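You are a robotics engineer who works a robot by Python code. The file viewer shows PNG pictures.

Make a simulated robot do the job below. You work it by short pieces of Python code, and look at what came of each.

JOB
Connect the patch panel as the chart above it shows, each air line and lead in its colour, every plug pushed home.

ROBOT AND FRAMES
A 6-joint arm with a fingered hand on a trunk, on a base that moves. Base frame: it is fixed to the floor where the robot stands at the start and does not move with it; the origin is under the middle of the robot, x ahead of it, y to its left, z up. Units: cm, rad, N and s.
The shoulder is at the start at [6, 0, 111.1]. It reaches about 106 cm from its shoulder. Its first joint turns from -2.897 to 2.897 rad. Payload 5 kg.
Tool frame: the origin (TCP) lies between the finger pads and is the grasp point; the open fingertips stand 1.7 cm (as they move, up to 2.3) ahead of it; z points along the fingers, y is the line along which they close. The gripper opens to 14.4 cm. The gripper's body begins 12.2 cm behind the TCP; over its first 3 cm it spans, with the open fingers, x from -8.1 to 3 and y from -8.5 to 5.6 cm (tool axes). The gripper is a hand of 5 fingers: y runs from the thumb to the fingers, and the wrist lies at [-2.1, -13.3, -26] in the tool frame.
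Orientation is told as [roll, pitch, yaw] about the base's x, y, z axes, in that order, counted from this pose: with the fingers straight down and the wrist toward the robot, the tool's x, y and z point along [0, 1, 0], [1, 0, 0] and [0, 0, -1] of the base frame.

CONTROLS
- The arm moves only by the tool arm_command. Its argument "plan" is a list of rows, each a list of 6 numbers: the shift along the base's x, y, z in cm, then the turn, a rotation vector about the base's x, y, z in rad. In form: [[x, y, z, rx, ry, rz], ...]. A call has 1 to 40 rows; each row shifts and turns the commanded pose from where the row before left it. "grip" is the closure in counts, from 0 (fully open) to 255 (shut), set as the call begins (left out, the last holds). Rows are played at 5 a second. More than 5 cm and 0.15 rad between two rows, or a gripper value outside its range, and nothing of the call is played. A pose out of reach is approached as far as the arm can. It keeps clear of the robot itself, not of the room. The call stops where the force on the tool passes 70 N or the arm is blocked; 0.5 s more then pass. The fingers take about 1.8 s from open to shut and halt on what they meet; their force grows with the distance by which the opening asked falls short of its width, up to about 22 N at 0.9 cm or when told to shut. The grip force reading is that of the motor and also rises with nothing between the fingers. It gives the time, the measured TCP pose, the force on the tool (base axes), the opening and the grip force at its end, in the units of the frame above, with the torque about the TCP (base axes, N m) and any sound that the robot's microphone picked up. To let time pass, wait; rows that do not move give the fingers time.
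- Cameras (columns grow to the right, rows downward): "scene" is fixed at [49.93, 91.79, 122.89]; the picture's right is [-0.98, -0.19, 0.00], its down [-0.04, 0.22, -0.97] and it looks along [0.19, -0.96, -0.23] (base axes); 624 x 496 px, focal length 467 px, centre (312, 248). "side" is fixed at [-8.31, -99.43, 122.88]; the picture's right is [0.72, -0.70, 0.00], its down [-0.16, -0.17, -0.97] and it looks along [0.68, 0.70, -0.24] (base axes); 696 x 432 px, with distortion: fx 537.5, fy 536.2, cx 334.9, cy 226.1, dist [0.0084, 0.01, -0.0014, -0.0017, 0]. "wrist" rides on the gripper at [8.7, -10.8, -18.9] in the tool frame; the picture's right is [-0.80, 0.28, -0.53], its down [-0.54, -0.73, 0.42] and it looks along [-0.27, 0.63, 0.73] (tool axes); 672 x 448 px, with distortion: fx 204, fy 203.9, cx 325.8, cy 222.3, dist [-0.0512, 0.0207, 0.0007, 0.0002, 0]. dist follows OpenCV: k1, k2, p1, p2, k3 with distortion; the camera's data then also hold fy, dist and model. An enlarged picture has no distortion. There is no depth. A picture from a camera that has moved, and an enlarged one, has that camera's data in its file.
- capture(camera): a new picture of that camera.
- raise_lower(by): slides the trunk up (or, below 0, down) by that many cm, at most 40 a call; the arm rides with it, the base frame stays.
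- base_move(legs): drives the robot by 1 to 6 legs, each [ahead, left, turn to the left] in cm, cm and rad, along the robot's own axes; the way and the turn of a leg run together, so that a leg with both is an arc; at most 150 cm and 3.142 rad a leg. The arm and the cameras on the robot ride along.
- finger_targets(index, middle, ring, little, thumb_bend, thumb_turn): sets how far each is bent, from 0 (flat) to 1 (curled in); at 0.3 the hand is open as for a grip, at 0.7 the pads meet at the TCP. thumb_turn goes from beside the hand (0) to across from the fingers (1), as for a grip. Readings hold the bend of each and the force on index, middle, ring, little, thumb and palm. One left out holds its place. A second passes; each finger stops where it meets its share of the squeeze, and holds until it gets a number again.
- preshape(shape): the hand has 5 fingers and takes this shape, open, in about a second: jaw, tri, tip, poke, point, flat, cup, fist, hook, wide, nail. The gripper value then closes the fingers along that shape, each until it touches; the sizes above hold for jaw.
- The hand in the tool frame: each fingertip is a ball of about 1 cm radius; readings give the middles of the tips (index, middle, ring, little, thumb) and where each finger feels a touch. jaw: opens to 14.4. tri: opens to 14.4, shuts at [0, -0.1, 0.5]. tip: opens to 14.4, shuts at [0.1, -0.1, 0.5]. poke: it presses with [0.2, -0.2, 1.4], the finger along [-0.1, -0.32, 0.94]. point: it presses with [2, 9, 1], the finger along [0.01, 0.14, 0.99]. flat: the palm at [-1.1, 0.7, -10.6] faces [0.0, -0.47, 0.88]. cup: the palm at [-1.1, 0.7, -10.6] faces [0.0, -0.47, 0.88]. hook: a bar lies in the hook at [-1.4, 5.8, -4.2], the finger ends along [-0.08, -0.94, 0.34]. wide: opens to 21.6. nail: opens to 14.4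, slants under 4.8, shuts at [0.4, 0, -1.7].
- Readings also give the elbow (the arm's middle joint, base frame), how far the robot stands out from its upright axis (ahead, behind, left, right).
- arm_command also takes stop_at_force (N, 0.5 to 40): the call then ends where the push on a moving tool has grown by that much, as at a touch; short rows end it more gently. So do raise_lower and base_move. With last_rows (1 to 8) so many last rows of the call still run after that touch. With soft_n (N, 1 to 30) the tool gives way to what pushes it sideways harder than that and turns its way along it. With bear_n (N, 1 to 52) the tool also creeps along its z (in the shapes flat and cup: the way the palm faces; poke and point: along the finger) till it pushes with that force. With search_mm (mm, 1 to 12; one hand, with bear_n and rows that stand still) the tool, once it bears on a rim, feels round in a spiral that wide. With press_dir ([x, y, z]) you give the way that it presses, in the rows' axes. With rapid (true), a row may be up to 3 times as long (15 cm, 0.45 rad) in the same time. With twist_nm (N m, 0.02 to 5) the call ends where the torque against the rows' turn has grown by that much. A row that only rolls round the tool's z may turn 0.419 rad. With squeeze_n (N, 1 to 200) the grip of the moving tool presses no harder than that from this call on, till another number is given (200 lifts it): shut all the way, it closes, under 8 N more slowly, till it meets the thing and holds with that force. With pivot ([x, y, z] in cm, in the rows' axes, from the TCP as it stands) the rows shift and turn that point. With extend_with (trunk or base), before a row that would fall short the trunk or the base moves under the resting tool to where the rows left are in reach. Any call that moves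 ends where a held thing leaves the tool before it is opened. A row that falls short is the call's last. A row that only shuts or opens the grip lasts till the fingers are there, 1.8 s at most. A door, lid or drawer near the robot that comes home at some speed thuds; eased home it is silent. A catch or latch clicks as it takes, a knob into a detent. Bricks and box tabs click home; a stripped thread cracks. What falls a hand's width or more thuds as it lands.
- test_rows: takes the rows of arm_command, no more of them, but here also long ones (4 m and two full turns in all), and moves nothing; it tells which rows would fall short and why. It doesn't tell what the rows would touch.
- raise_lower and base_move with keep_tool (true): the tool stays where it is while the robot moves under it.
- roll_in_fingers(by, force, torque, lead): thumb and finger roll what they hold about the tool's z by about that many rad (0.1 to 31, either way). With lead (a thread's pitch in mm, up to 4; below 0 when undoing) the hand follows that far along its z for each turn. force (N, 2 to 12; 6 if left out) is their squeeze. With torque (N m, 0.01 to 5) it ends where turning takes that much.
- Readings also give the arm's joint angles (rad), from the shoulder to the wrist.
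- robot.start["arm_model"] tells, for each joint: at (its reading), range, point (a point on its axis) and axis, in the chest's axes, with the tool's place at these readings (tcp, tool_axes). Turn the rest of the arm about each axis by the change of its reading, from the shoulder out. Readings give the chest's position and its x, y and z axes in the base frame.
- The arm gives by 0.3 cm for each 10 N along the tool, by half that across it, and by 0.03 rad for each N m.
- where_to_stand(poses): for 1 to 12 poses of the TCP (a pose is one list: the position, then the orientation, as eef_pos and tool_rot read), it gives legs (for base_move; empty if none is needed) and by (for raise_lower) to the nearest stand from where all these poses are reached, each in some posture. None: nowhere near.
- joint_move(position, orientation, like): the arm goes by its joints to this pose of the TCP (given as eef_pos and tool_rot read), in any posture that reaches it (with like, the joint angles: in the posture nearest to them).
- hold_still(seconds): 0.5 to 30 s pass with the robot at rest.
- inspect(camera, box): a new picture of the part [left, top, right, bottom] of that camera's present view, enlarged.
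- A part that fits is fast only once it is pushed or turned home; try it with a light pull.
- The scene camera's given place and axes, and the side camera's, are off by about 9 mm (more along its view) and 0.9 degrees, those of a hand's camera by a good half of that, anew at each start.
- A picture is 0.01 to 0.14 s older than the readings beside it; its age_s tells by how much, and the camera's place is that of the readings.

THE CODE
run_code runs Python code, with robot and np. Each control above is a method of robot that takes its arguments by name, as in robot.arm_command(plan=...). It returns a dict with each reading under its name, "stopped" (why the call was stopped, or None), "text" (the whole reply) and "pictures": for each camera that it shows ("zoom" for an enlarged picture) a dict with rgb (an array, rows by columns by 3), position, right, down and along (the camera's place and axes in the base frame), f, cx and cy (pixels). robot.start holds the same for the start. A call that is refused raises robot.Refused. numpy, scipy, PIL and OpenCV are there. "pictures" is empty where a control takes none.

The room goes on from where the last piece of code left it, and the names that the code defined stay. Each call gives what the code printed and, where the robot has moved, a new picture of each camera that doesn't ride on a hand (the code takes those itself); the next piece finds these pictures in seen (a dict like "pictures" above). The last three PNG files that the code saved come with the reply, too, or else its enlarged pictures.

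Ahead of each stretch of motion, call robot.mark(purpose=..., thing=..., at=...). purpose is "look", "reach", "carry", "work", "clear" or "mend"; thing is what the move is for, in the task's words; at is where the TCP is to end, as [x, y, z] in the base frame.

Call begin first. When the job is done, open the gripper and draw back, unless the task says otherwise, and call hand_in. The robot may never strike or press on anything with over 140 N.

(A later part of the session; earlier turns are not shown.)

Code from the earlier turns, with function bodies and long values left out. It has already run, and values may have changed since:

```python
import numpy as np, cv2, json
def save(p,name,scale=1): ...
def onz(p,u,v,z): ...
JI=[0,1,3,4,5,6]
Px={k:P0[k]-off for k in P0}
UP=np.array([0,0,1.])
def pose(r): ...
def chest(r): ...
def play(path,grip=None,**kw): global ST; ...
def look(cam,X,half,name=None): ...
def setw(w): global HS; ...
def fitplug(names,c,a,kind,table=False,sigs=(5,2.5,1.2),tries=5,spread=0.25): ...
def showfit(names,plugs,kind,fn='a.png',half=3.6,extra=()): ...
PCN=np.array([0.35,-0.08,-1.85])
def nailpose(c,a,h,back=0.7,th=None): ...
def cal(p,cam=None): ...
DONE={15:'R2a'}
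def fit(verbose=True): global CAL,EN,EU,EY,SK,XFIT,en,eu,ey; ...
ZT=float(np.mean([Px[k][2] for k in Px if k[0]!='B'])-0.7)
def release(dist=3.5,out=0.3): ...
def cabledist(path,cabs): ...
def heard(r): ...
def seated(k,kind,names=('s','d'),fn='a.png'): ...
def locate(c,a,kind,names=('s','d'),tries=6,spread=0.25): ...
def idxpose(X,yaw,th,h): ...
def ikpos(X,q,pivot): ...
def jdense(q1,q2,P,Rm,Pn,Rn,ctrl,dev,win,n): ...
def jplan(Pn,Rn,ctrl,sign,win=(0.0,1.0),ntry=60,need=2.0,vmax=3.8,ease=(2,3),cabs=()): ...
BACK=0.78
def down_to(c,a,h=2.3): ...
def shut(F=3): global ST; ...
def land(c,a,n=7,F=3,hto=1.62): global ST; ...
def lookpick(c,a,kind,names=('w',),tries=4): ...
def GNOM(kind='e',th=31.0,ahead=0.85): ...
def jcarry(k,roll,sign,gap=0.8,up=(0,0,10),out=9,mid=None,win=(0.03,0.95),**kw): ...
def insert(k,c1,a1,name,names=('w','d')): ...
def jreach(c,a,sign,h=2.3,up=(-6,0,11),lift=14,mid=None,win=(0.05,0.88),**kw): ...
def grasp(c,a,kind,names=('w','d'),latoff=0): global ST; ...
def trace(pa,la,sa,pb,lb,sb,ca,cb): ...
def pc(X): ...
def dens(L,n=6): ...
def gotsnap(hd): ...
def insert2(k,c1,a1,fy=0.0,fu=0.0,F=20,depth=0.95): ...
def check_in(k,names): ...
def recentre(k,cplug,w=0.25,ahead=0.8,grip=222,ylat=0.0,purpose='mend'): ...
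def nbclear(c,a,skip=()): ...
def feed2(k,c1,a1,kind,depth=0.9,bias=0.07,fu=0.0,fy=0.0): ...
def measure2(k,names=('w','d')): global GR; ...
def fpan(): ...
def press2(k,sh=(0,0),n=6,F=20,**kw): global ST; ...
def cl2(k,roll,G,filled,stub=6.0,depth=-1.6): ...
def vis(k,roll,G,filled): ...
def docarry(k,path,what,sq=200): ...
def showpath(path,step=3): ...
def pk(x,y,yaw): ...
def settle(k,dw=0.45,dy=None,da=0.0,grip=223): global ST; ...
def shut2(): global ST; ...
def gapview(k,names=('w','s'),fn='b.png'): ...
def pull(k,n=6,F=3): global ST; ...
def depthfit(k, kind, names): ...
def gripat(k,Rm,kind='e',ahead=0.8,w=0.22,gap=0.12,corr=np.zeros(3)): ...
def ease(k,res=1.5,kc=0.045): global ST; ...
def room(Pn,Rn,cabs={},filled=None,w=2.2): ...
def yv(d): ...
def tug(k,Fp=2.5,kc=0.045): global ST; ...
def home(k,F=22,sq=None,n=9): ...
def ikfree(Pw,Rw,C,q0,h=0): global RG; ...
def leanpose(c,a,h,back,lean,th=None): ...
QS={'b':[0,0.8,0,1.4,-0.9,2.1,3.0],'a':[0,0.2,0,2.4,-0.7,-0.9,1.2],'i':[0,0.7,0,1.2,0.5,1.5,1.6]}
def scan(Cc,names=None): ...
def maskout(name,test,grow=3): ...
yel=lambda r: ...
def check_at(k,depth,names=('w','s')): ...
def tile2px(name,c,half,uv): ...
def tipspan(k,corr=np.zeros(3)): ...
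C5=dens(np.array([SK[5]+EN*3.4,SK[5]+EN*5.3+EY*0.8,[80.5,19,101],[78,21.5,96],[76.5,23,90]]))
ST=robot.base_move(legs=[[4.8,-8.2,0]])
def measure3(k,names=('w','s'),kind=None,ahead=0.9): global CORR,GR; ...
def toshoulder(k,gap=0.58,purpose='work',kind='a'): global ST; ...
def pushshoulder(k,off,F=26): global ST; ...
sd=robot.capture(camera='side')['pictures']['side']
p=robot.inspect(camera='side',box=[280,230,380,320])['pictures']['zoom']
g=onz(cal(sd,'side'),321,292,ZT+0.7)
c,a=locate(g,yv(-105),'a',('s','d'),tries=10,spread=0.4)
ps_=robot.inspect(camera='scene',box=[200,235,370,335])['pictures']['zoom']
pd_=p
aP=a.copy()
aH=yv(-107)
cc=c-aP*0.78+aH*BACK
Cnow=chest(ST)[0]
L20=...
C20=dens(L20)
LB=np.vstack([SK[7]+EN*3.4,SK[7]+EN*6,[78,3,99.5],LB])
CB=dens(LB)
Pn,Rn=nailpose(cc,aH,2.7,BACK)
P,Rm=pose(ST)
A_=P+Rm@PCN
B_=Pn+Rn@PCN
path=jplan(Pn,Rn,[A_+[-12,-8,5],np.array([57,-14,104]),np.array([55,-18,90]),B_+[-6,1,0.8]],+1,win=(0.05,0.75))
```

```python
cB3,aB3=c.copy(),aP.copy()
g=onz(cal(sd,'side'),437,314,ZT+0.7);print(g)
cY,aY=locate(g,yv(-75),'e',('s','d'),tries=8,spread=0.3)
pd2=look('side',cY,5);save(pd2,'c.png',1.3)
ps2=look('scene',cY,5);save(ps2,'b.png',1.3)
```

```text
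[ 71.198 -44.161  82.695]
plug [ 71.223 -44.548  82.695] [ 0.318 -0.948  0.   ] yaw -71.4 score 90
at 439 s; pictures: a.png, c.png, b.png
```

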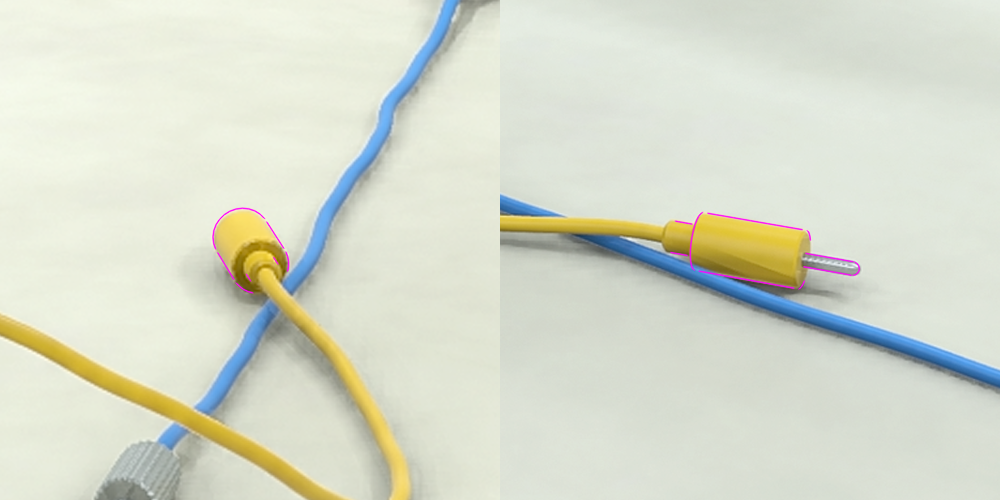

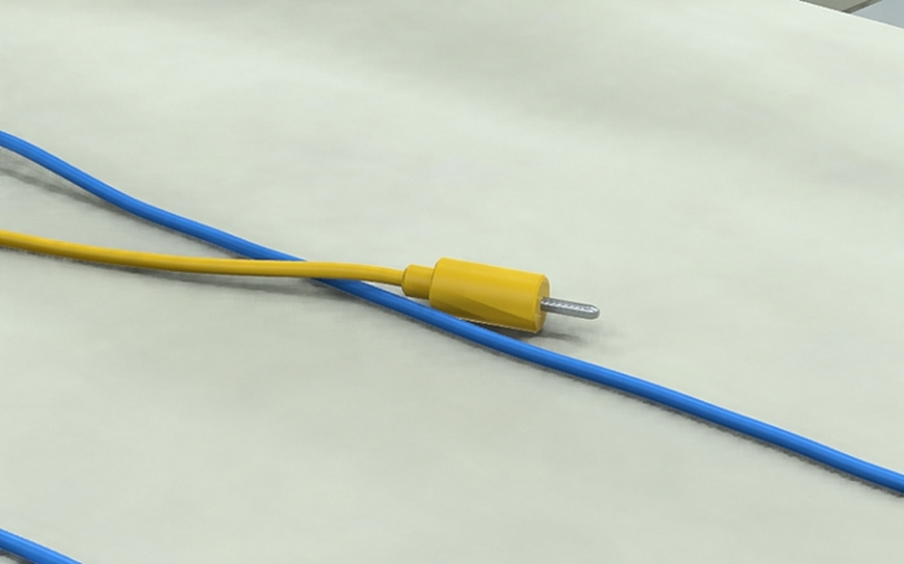

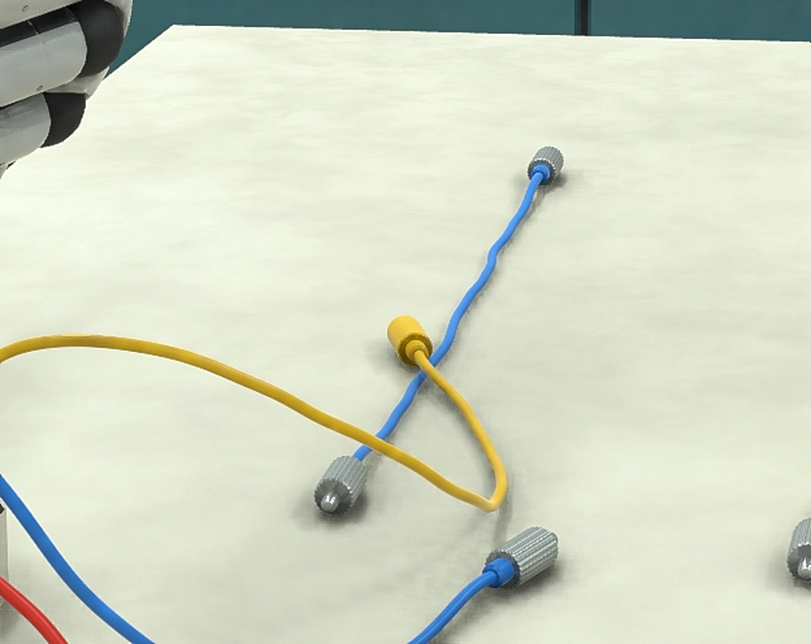

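```python
c,aP=cB3,aB3
Pn,Rn=nailpose(cc,aH,2.6,BACK);P,Rm=pose(ST);setw(2.3);A_=P+Rm@PCN;B_=Pn+Rn@PCN
path=jplan(Pn,Rn,[A_+[-12,-8,5],np.array([58,-9,104]),np.array([54,-8,86]),B_+[-6.5,5.5,0.0]],+1,win=(0.05,0.68))
showpath(path,1);print(cabledist(path,[C20]));print(cabledist(path,[CB]))
```

```text
jplan cost 26.9 dev [-0.17 -0.14  0.29] rows 22 clear [1.6 3.1 2.6] from [0.12 0.5  1.34 0.4  1.71 1.67] to [-0.05  0.74  1.32 -1.12  2.4   2.79] | every row is in reach
[ 82.5   1.8 102.6] z [ 0.54  0.82 -0.18] a [ 0.81 -0.05 -0.59] [14.6  7.2  3.9]
[ 80.    0.3 103.3] z [ 0.56  0.8  -0.2 ] a [ 0.79 -0.09 -0.61] [15.5  9.6  6.7]
[ 77.   -1.3 103.8] z [ 0.57  0.76 -0.31] a [ 0.74 -0.17 -0.65] [16.5 12.   8.7]
[ 74.6  -2.5 103.9] z [ 0.58  0.7  -0.42] a [ 0.69 -0.26 -0.68] [17.1 13.8 10.5]
[ 72.6  -3.4 103.7] z [ 0.58  0.63 -0.52] a [ 0.63 -0.35 -0.69] [17.5 15.1 12.1]
[ 70.7  -4.2 103.4] z [ 0.57  0.55 -0.61] a [ 0.58 -0.45 -0.69] [17.4 16.2 13.1]
[ 69.   -4.9 102.9] z [ 0.55  0.47 -0.69] a [ 0.52 -0.54 -0.67] [17.1 17.  13.8]
[ 67.4  -5.5 102.2] z [ 0.53  0.37 -0.76] a [ 0.46 -0.62 -0.64] [16.7 17.6 14.1]
[ 65.9  -6.1 101.4] z [ 0.5   0.27 -0.82] a [ 0.4  -0.7  -0.59] [16.1 18.1 14.1]
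[ 64.5  -6.7 100.4] z [ 0.46  0.17 -0.87] a [ 0.34 -0.77 -0.54] [15.4 18.4 13.9]
[63.2 -7.2 99.4] z [ 0.41  0.06 -0.91] a [ 0.28 -0.83 -0.48] [14.6 18.6 13.7]
[62.  -7.7 98.1] z [ 0.36 -0.04 -0.93] a [ 0.23 -0.89 -0.41] [13.7 18.5 13.6]
[60.9 -8.2 96.8] z [ 0.29 -0.15 -0.95] a [ 0.17 -0.93 -0.33] [12.7 18.3 13.5]
[59.9 -8.8 95.3] z [ 0.22 -0.24 -0.94] a [ 0.12 -0.96 -0.25] [11.6 17.9 13.5]
[59.1 -9.3 93.8] z [ 0.14 -0.33 -0.93] a [ 0.07 -0.98 -0.17] [10.3 17.4 13.5]
[ 58.4 -10.   92.1] z [ 0.06 -0.42 -0.91] a [ 0.01 -1.   -0.09] [ 9.  16.8 13.2]
[ 58.  -10.8  90.2] z [-0.03 -0.49 -0.87] a [-0.04 -1.   -0.  ] [ 7.4 14.3  9.6]
[ 58.2 -12.3  87.8] z [-0.11 -0.54 -0.84] a [-0.1  -0.99  0.06] [ 4.6 10.2  6.2]
[ 59.6 -14.8  85.5] z [-0.16 -0.53 -0.83] a [-0.16 -0.98  0.06] [2.3 6.5 4.9]
[ 61.7 -17.   84.7] z [-0.17 -0.52 -0.84] a [-0.22 -0.97  0.05] [1.6 4.4 3.3]
[ 63.2 -18.5  84.6] z [-0.16 -0.51 -0.84] a [-0.26 -0.97  0.04] [1.6 3.5 3.1]
[ 64.  -19.1  84.6] z [-0.15 -0.51 -0.85] a [-0.27 -0.96  0.04] [1.7 3.1 2.7]
[ 8.6  9.2 10.8 11.7 12.2 12.4 12.5 12.8 12.7 12.5 11.9 10.9  9.8  8.9  8.   6.9  5.7  4.3  1.4 -0.7  0.1 -0.4]
[ 0.4  1.1  4.3  6.6  8.7  9.8 10.7 11.2 11.8 12.4 12.9 13.4 13.7 13.  11.7  9.6  5.4  0.9 -0.   2.7  2.5  2.4]
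at 439 s; pictures: scene, side
```

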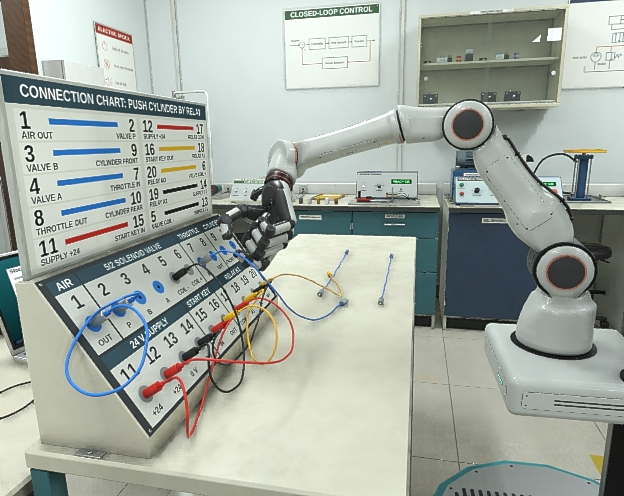

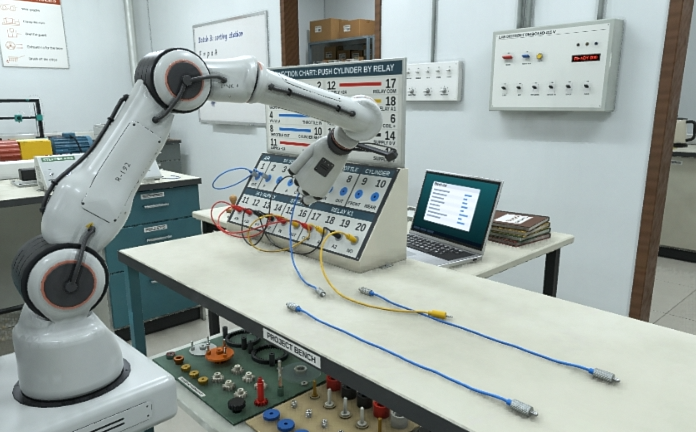

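```python
path=jplan(Pn,Rn,[A_+[-12,-8,5],np.array([58,-11,104]),np.array([54,-12,86]),B_+[-6.5,4.0,0.0]],+1,win=(0.05,0.68))
print(cabledist(path,[C20]));cd=cabledist(path,[CB]);print(cd)
if cd[3:].min()>1.0:
    robot.mark(purpose='reach',thing='second plug of the second air line',at=[float(x) for x in Pn])
    play(path,grip=216)
    look('wrist',c,4,'w');look('side',c,5,'d')
    c_w,a_w,s=fitplug(['w','d'],c,aP,'a',table=True,tries=5,spread=0.1,sigs=(3,1.5));showfit(['w','d'],[(c_w,a_w)],'a',half=6)
    P,Rm=pose(ST);X=P+Rm@PCN;print(c_w,a_w,np.array([(X-c_w)@a_w,(X-c_w)@np.cross(a_w,UP),X[2]-ZT]).round(2))
    p=look('side',c+[3,0,3],10);save(p,'b.png',1.3)
```

```text
jplan cost 26.6 dev [ 0.04 -0.21  0.14] rows 22 clear [1.6 3.1 2.6] from [0.12 0.5  1.34 0.4  1.71 1.67] to [-0.05  0.74  1.32 -1.12  2.4   2.79] | every row is in reach
[ 8.6  9.1 10.6 11.5 11.9 12.  12.2 12.1 11.7 11.1 10.1  9.1  8.3  7.4  6.5  5.6  4.8  3.8  1.4 -0.5  0.1 -0.4]
[ 0.4  1.1  4.5  7.5 10.  11.6 12.7 13.5 14.3 14.9 15.3 14.8 13.7 12.4 11.   9.6  6.7  2.8  1.2  3.2  2.5  2.4]
t 443.7 stopped None pos [ 63.85 -19.89  83.22] err [ 0.1  -0.12  0.38] rot err [-0.002  0.004  0.004] F [-0.4, 0.3, 0.4] w 2.09 ff [0.0, 0.0, 0.0, 0.1, 0.0, 0.0] q [-0.05  0.74  1.32 -1.13  2.42  2.77] chest z 96.21
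[ 63.741 -19.849  82.695] [-0.398 -0.917  0.   ] [-0.7  -0.12  2.98]
at 444 s; pictures: scene, side, a.png, b.png
```

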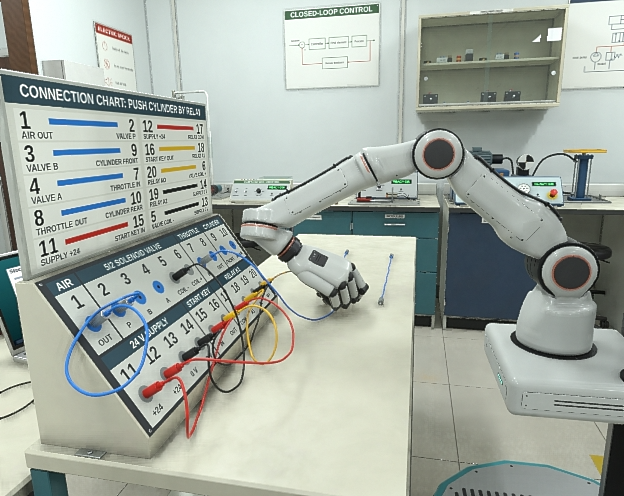

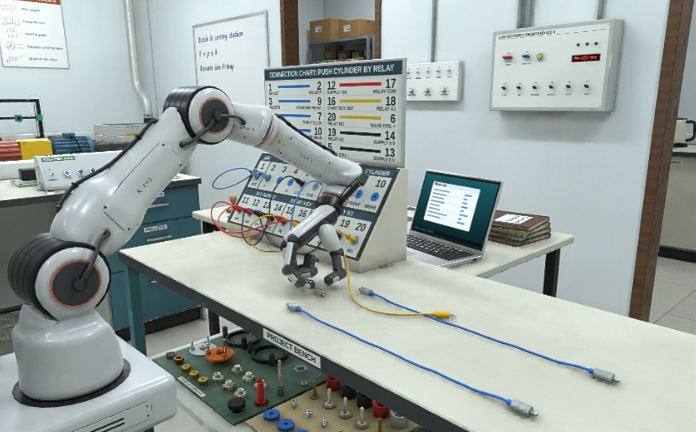

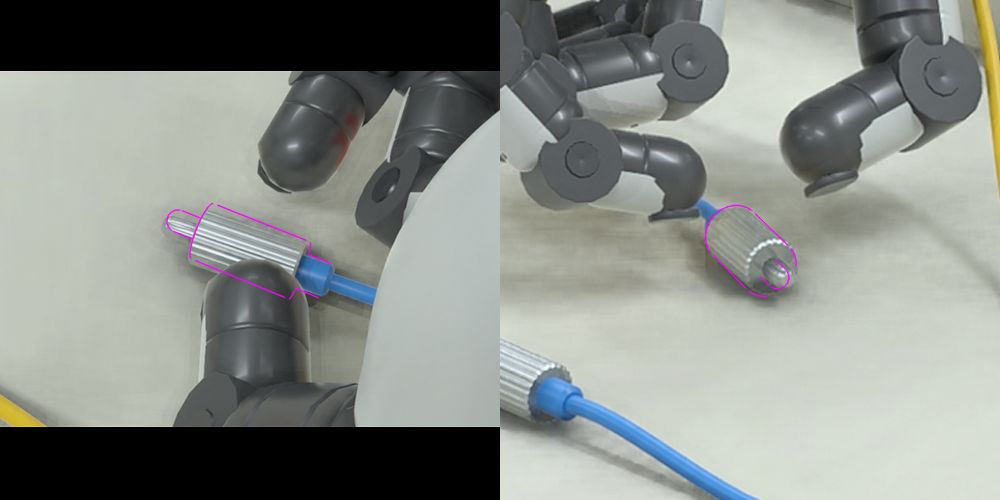

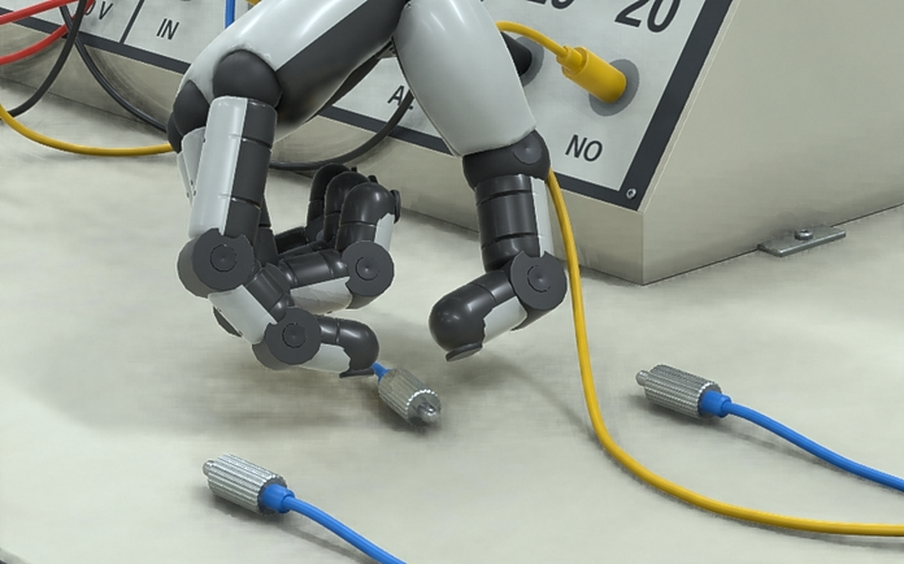

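```python
grasp(cc,aH,'a',('w','d'))
GR=GNOM('a',th=31,ahead=0.85)
cl2(4,-100,GR,list(DONE),depth=-1.3)
path=jcarry(4,-100,+1,gap=0.85,up=(-4,0,14),out=12,mid=[(62,5,109)])
showpath(path,3);print(cabledist(path,[CB[:12]]),cabledist(path,[C5]))
```

```text
landed h 1.38 along -0.97 lat -0.02 F [0.0, -0.2, 2.8] [0.05, 0.21, 0.56] ff [2.2, 0.0, 0.0, 0.1, 0.7, 0.0] touch [[-0.24, 1.42, -0.66], None, None, None, [-0.26, -1.9, -0.72]]
{'t': 446.5, 'stopped': None, 'eef_pos': [63.67, -19.66, 81.55], 'force': [-1.1, -0.1, 3.4], 'mean force': [0.14, -0.14, 2.61], 'width': 0.82, 'grip_force': 4.7, 'finger forces': [5.4, 0.0, 0.1, 0.0, 5.5, 0.0], 'touch': [[0.26, 0.76, -1.34], None, None, None, [-0.03, -1.2, -1.27]]} tips [0.46, 1.32, -1.57] [0.37, -1.63, -1.78] []
4 -100 cam 1.2/5.3 table 11.7 {} [-0.17  0.71  1.07  0.52  1.45  1.99]
jplan cost 24.3 dev [-0.09  0.03  0.19] rows 21 clear [0.4 2.4 1.7] from [-0.05  0.75  1.33 -1.08  2.36  2.83] to [-0.18  0.64  1.15  0.53  1.44  1.99] | every row is in reach
[ 63.6 -18.9  84.7] z [-0.14 -0.51 -0.85] a [-0.28 -0.96  0.01] [1.9 3.9 3.3]
[ 62.4 -14.5  93.4] z [ 0.08 -0.35 -0.93] a [-0.17 -0.96 -0.21] [10.  14.7 11. ]
[63.5 -7.2 99.4] z [ 0.32 -0.1  -0.94] a [ 0.06 -0.9  -0.43] [15.3 18.2 13.4]
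[ 66.2   0.6 103.4] z [ 0.47  0.2  -0.86] a [ 0.31 -0.74 -0.6 ] [18.6 19.2 15.5]
[ 70.3   8.4 105.7] z [ 0.53  0.5  -0.68] a [ 0.53 -0.49 -0.69] [20.2 17.9 13.2]
[ 76.6  15.9 106. ] z [ 0.53  0.73 -0.43] a [ 0.71 -0.2  -0.68] [19.5 13.9  9.3]
[ 84.9  20.8 102.7] z [ 0.53  0.83 -0.18] a [ 0.81 -0.03 -0.58] [14.9  5.8  3.5]
[ 6.   7.6 10.5 13.1 15.  14.6 13.5 11.7 10.3  9.4  9.1  9.4 10.1 11.  11.9 11.3  9.6  7.4  5.7  4.8  4.4] [19.3 20.6 22.2 24.2 26.1 26.2 25.1 23.9 22.8 20.6 18.3 16.  13.8 11.6  9.1  6.   2.9  0.1 -0.1  0.6  1. ]
at 447 s; pictures: scene, side, a.png
```

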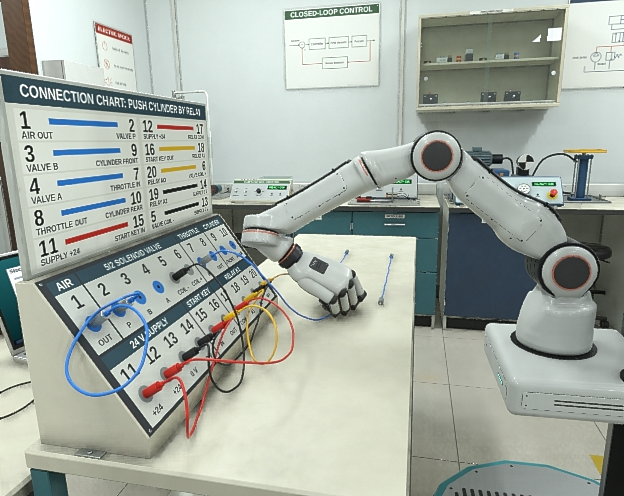

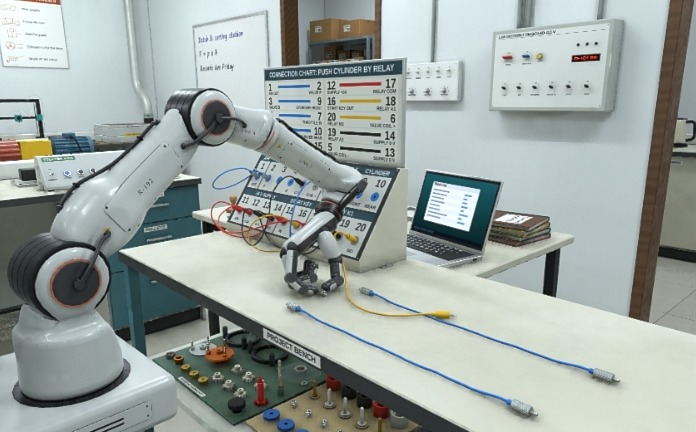

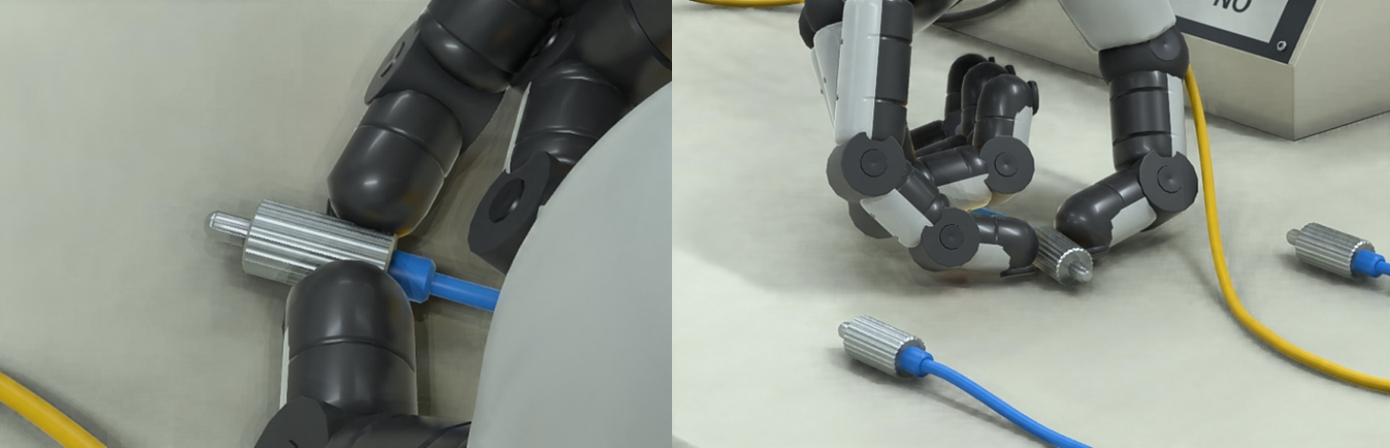

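```python
import inspect as _i
GR=GNOM('a',th=31,ahead=1.05)
path=jcarry(4,-100,+1,gap=0.85,up=(-4,0,14),out=12,mid=[(62,5,109)])
print(len(path))
```

```text
jplan cost 24.3 dev [-0.09  0.03  0.19] rows 21 clear [0.4 2.4 1.7] from [-0.05  0.75  1.33 -1.08  2.36  2.83] to [-0.18  0.64  1.16  0.53  1.44  1.99] | every row is in reach
21
at 447 s; pictures: scene, side
```

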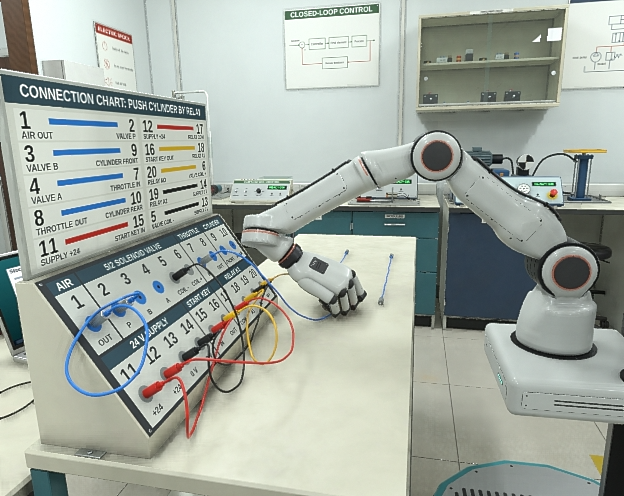

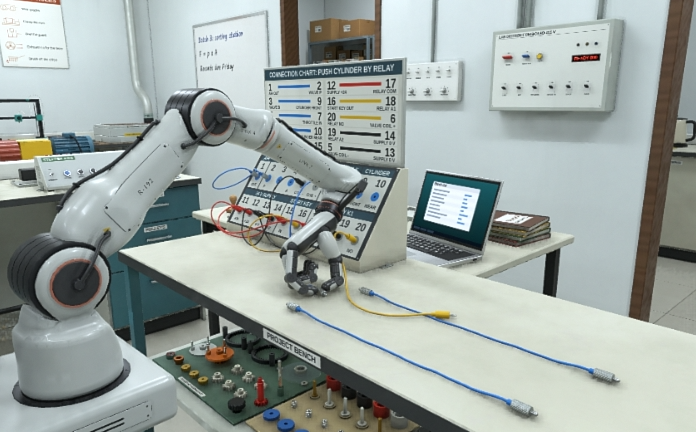

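```python
docarry(4,path,'air line plug',sq=14); c1,a1=measure3(4,ahead=1.05)
```

```text
t 452.2 stopped None pos [ 88.2   23.   100.82] err [0.29 0.18 0.09] rot err [-0.006 -0.007 -0.003] F [0.3, 0.2, -0.5] w 0.36 ff [7.9, 0.0, 0.1, 0.1, 7.5, 0.0] q [-0.18  0.64  1.14  0.52  1.44  1.99] chest z 96.21
{'t': 452.2, 'stopped': None, 'eef_pos': [88.2, 23.0, 100.82], 'force': [0.3, 0.2, -0.5], 'mean force': None, 'width': 0.36, 'grip_force': 6.3, 'finger forces': [7.9, 0.0, 0.1, 0.1, 7.5, 0.0], 'touch': [[0.31, 0.53, -0.95], None, None, None, [0.18, -0.78, -0.95]]} tips [0.49, 1.26, -1.54] [0.34, -1.63, -1.69] []
wrist rings [2, 3, 4, 2, 3, 4, 5, 6, 12, 13, 14, 15] corr [0.165 0.067 0.12  0.    0.003 0.001] res 0.02189545621655764
tip (y,u,n) [0.03 0.26 0.45] axis err deg (y,u) [-5.4 -1.2] tool c [ 1.064 -0.158 -0.55 ] a [ 0.901 -0.009  0.434]
scores [64, 64, 64, 64, 39, 34] spread [0.   0.01 0.01 0.   0.78 0.35]
at 452 s; pictures: scene, side, a.png
```

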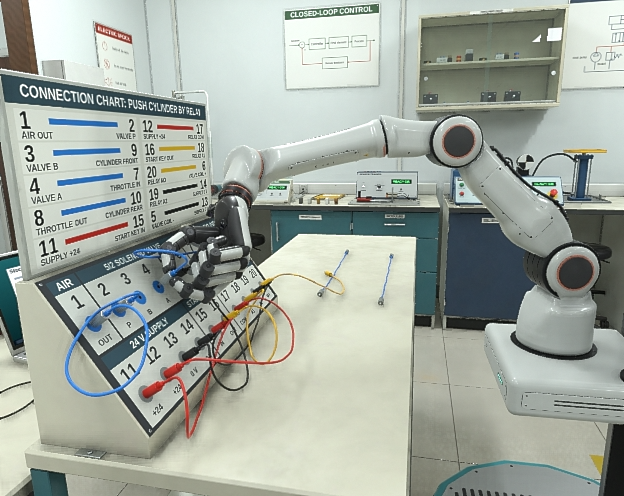

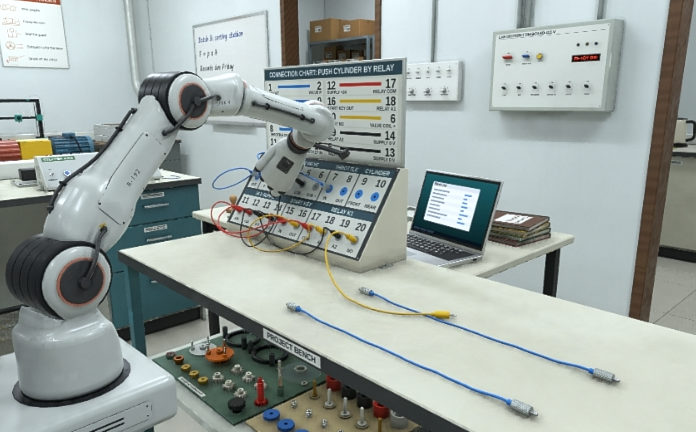

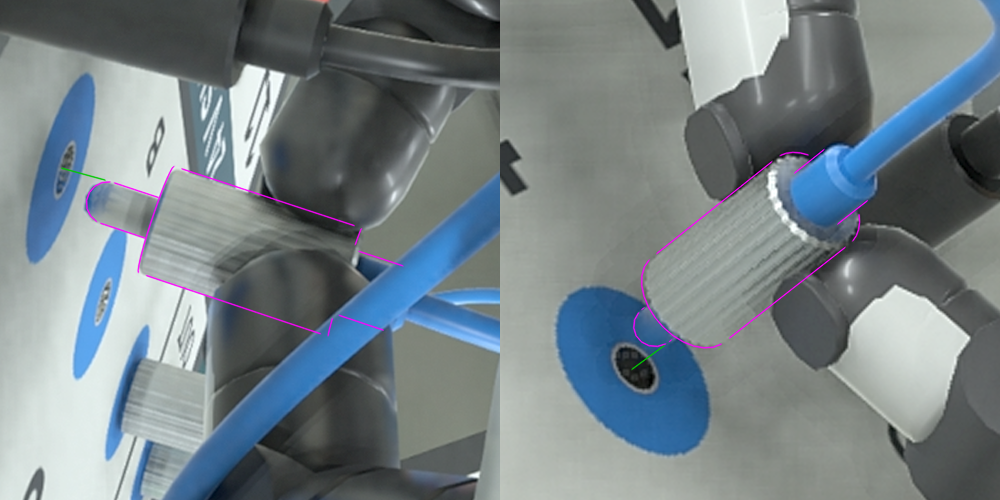

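```python
d=feed2(4,c1,a1,'a',depth=0.7,bias=0); print(fpan()); gapview(4)
```

```text
t 454.8 stopped stopped in row 9: the force on the tool changed by as much as was asked; the commanded pose now lies on the row's line, as far along as the tool got pos [88.76 22.65 99.64] err [-0.21 -0.23 -0.29] rot err [0. 0. 0.] F [-1.8, 0.4, 3.3] w 0.34 ff [13.0, 0.1, 0.1, 0.0, 13.9, 0.0] q [-0.18  0.66  1.14  0.53  1.43  1.98] chest z 96.2
depth by arm 0.70 F 3.4 [-0.04, -0.02, -0.02] [0.49, 1.26, -1.54] [0.13, -1.52, -1.67] []
[0.3 1.7 3.4]
at 455 s; pictures: scene, side, b.png
```

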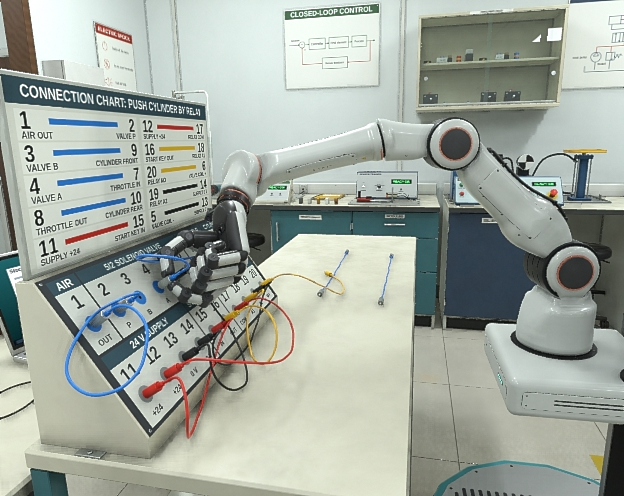

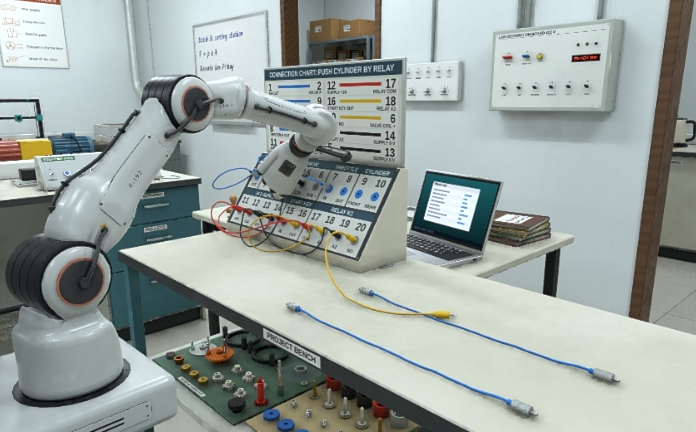

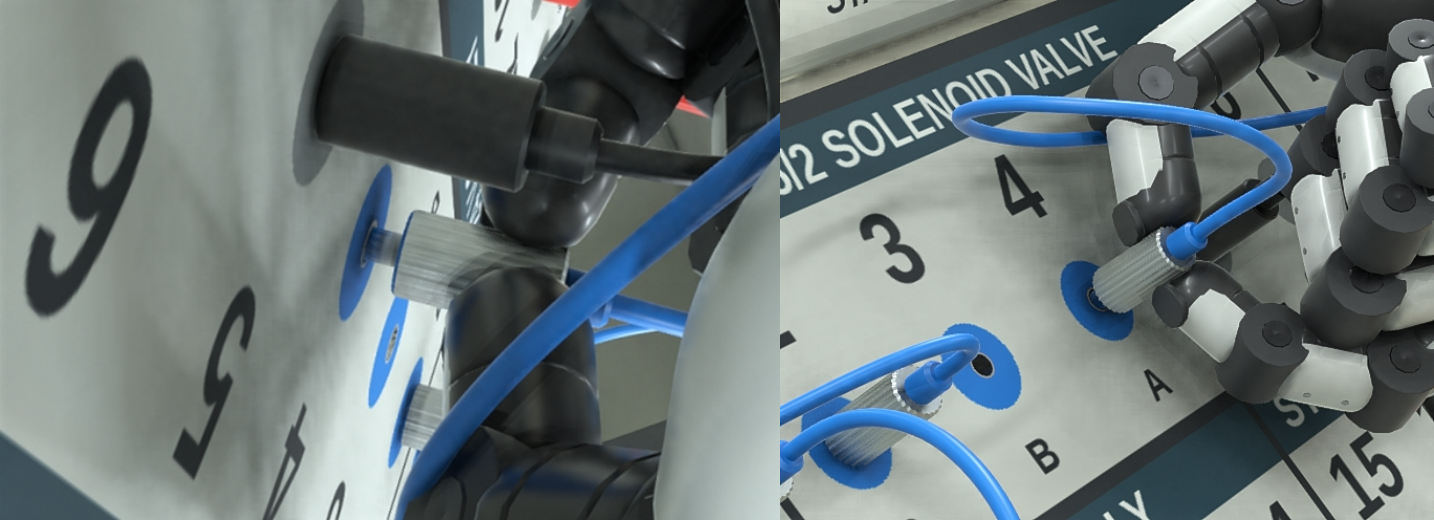

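```python
off=toshoulder(4); gapview(4)
```

```text
t 456.0 stopped None pos [ 87.81  23.35 100.65] err [-0.15  0.01  0.04] rot err [0. 0. 0.] F [0.3, 0.1, 0.2] w 1.85 ff [0.0, 0.1, 0.1, 0.0, 0.1, 0.0] q [-0.19  0.63  1.16  0.53  1.43  2.  ] chest z 96.06
off [ 0.01 -0.05  0.25] [ 0.1  0.3 -0.1]
at 456 s; pictures: scene, side, b.png
```

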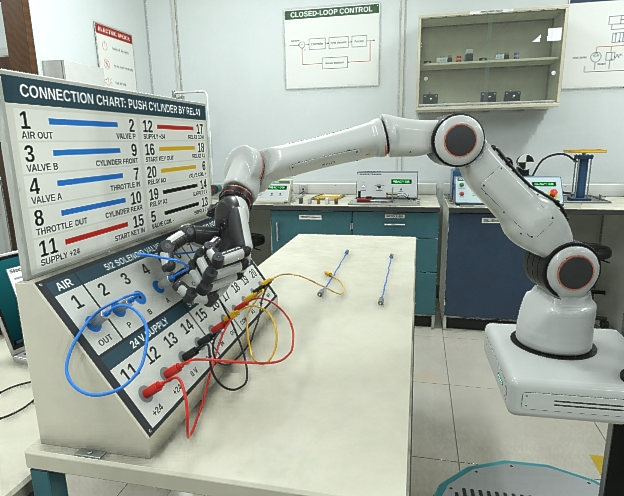

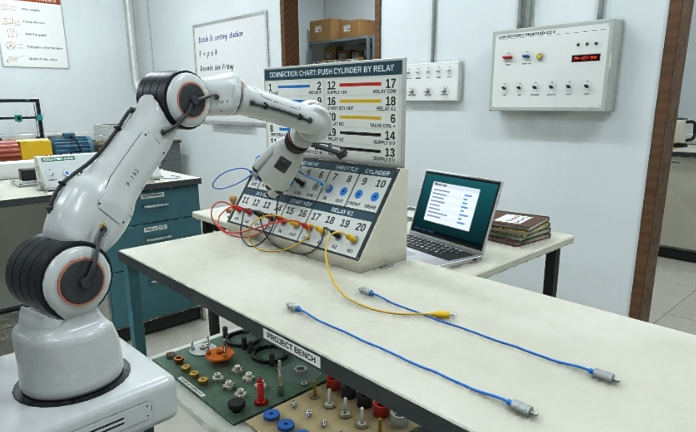

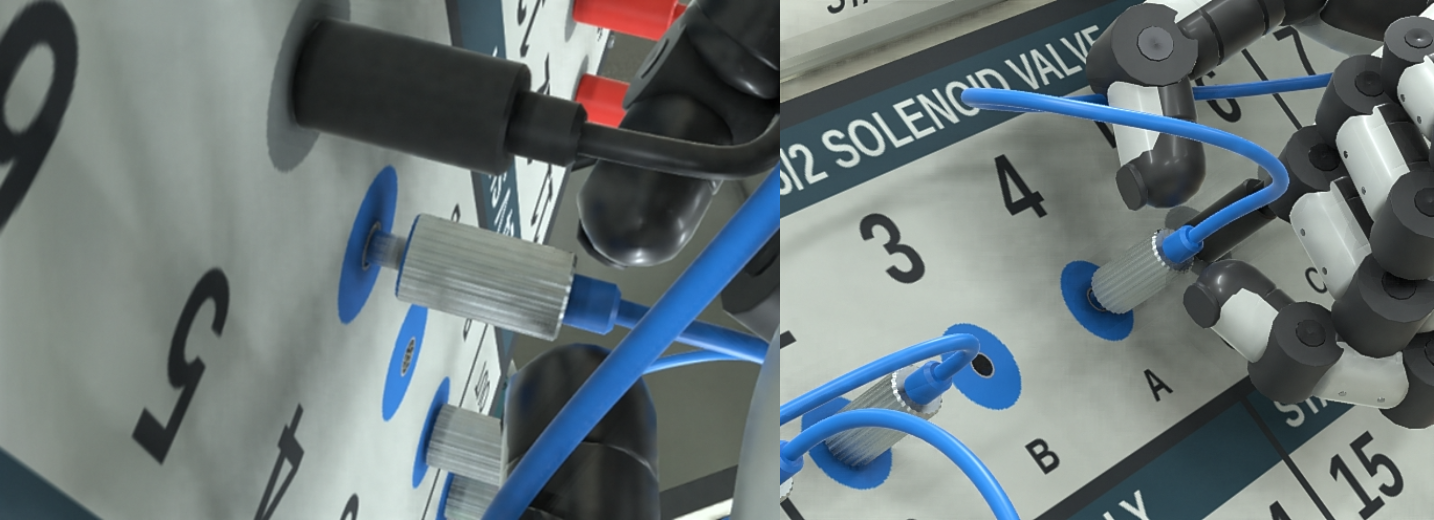

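```python
ok=pushshoulder(4,off); print('snap',ok)
if ok: tug(4,Fp=1.0,kc=0.055)
gapview(4)
```

```text
shut 0.64 [3.5, 0.0, 0.1, 0.0, 3.8, 0.1] [0.  0.2 3.1]
    [ 0.46 -1.09  3.74]    [-0.04  1.54  3.99]    [ 0.45 -0.54  3.48]    [0.22 0.82 3.35]
press: F(y,u,n) [-4.2 -1.7 14.6] moved [-0.32 -0.03 -2.54] ff 16.8 15.6 w 0.66 [0.52, 1.19, -1.57] [0.12, -1.51, -1.85] stopped None []
    [ 0.14 -1.12  1.21]    [-0.39  1.54  1.66]    [ 0.35 -0.48  1.2 ]    [0.18 0.86 1.46]
snap False
at 460 s; pictures: scene, side, b.png
```

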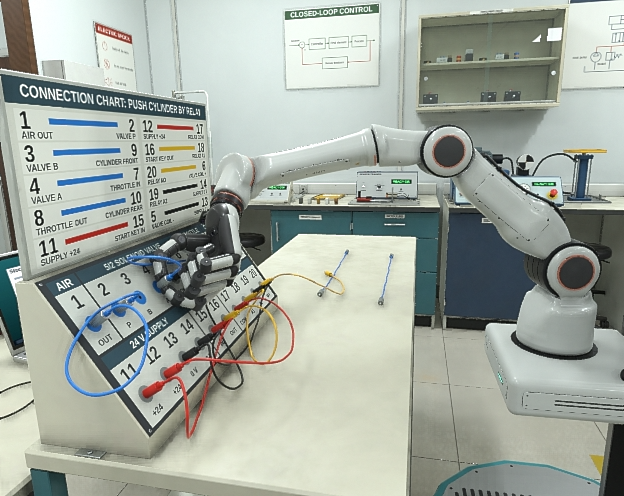

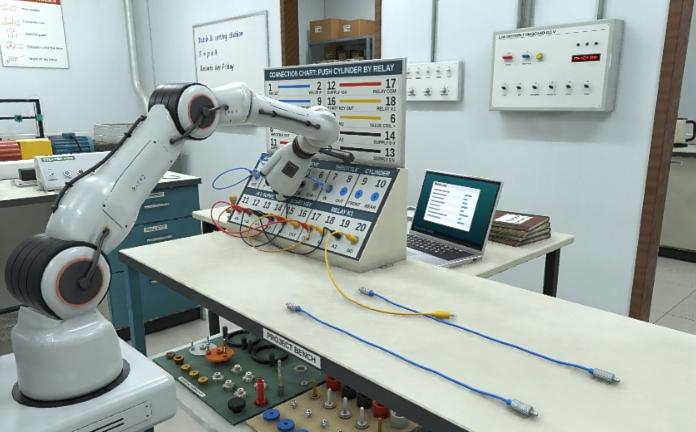

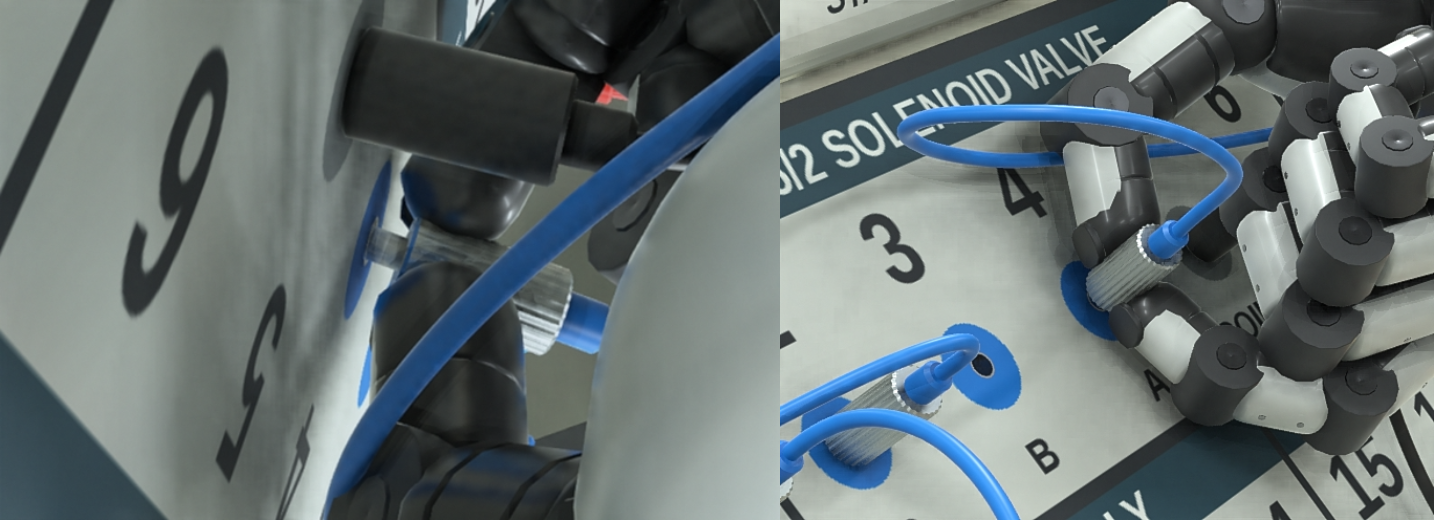

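```python
print(ST['touch'],ST['finger forces'],ST['moment'])
c2,a2=check_at(4,0.3)
```

```text
[[0.35, 0.6, -1.29], None, None, None, [0.07, -0.74, -1.37]] [16.8, 0.0, 0.0, 0.0, 15.6, 0.0] [-0.11, 0.06, -0.15]
wrist rings [4, 4, 5, 6, 15] corr [ 0.092  0.054  0.18  -0.001  0.003  0.001] res 0.01963782923076174
tip (y,u,n) [ 0.17 -0.05 -0.29] axis err deg (y,u) [-7.1 -3. ] tool c [-0.347 -0.082 -1.372] a [0.917 0.013 0.399]
at 460 s; pictures: a.png
```

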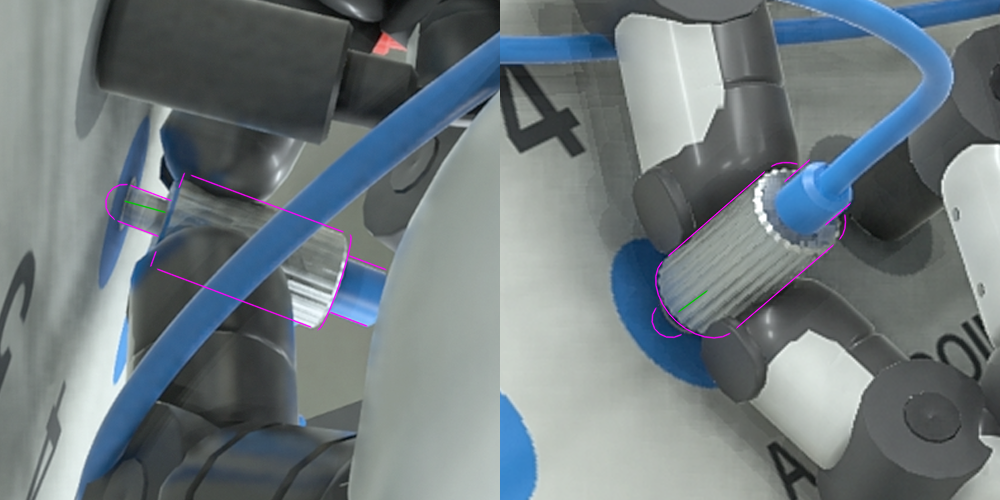

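```python
robot.mark(purpose='mend',thing='air plug in socket 4',at=[float(x) for x in pose(ST)[0]+EN*2.6])
dd=EN*(14.6-4)*0.04+EY*(-0.25)+EU*(-0.08)
ST=robot.arm_command(plan=[[float(x) for x in dd*g]+[0,0,0] for g in (0.6,0.4)]); print(fpan())
P,Rm=pose(ST)
Pn=gripat(4,Rm,kind='a',gap=0.65,corr=CORR,ahead=2.15,w=0.08)
d=Pn-P;dl=d-EN*(d@EN);dn=EN*(d@EN);print(np.round([d@EY,d@EU,d@EN],2))
play([(P+dl*f_+dn*g,Rm) for f_,g in ((0,0.02),(0.4,0.2),(0.8,0.55),(1,0.9),(1,1),(1,1))],grip=225)
dd=pose(ST)[0]-Pn;off=np.array([dd@EY,dd@EU,dd@EN]);print('off',off.round(2),fpan())
c2,a2=check_at(4,0.3);tipspan(4,CORR)
```

```text
[-0.6 -0.1  4.2]
[ 0.25 -0.09  2.57]
t 464.1 stopped None pos [ 87.87  23.26 100.52] err [ 0.01 -0.08 -0.16] rot err [-0.    -0.001  0.   ] F [-1.0, 0.4, 0.2] w 1.82 ff [0.0, 0.1, 0.0, 0.0, 0.1, 0.0] q [-0.19  0.63  1.17  0.53  1.42  1.99] chest z 96.21
off [-0.08 -0.12 -0.1 ] [ 0.4 -0.4  0.9]
wrist rings [2, 3, 4, 2, 3, 4, 5, 6, 12, 13, 14, 15] corr [0.181 0.096 0.076 0.    0.003 0.001] res 0.03892068011486938
tip (y,u,n) [-0.11 -0.01 -0.3 ] axis err deg (y,u) [-6.8  0.8] tool c [ 1.953 -0.321 -0.38 ] a [ 0.909 -0.048  0.414]
    [ 0.38 -2.11  3.85]    [-0.45  1.78  3.97]
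at 464 s; pictures: scene, side, a.png
```

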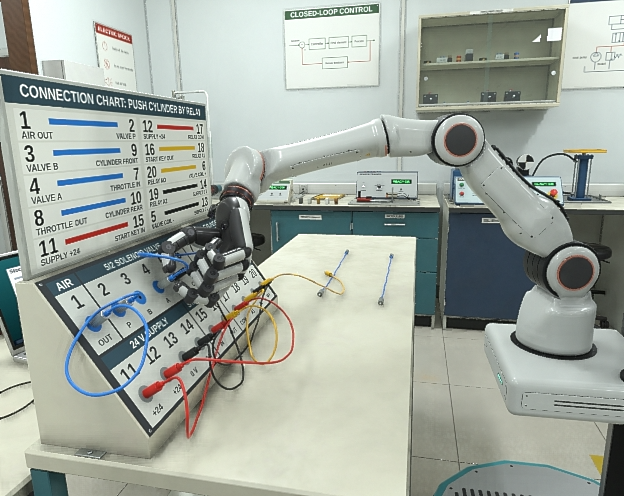

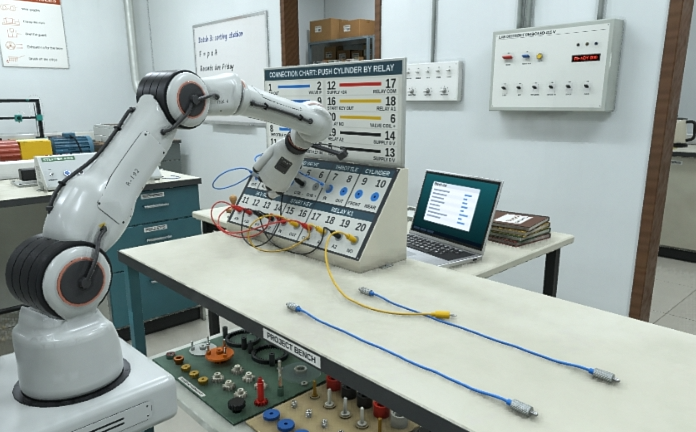

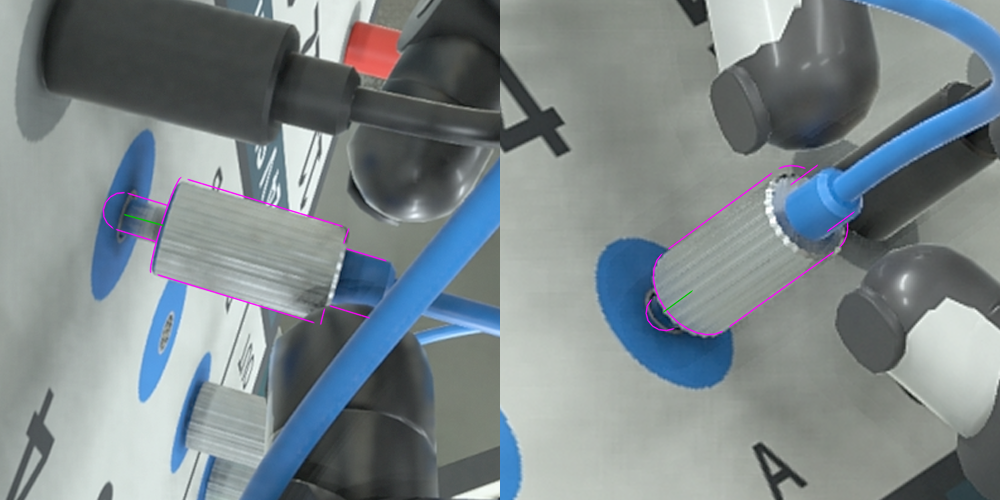

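```python
sh=EY*0.3+EU*0.06+EN*0.28
robot.mark(purpose='mend',thing='air plug in socket 4',at=[float(x) for x in pose(ST)[0]+sh])
ST=robot.arm_command(plan=[[float(x) for x in sh]+[0,0,0]]+[[0]*6]*3,grip=255,squeeze_n=12)
print('shut',ST['width'],ST['finger forces'],fpan(),ST['fingertips'][0],ST['fingertips'][4]);tipspan(4,CORR);gapview(4)
```

```text
shut 0.16 [9.2, 0.0, 0.0, 0.0, 9.8, 0.0] [-0.2  0.1 -0. ] [0.59, 0.89, -1.56] [0.32, -1.45, -1.74]
    [ 0.55 -1.1   3.96]    [0.11 1.2  4.25]    [ 0.58 -0.5   3.81]    [0.6  0.5  3.46]
at 465 s; pictures: scene, side, b.png
```

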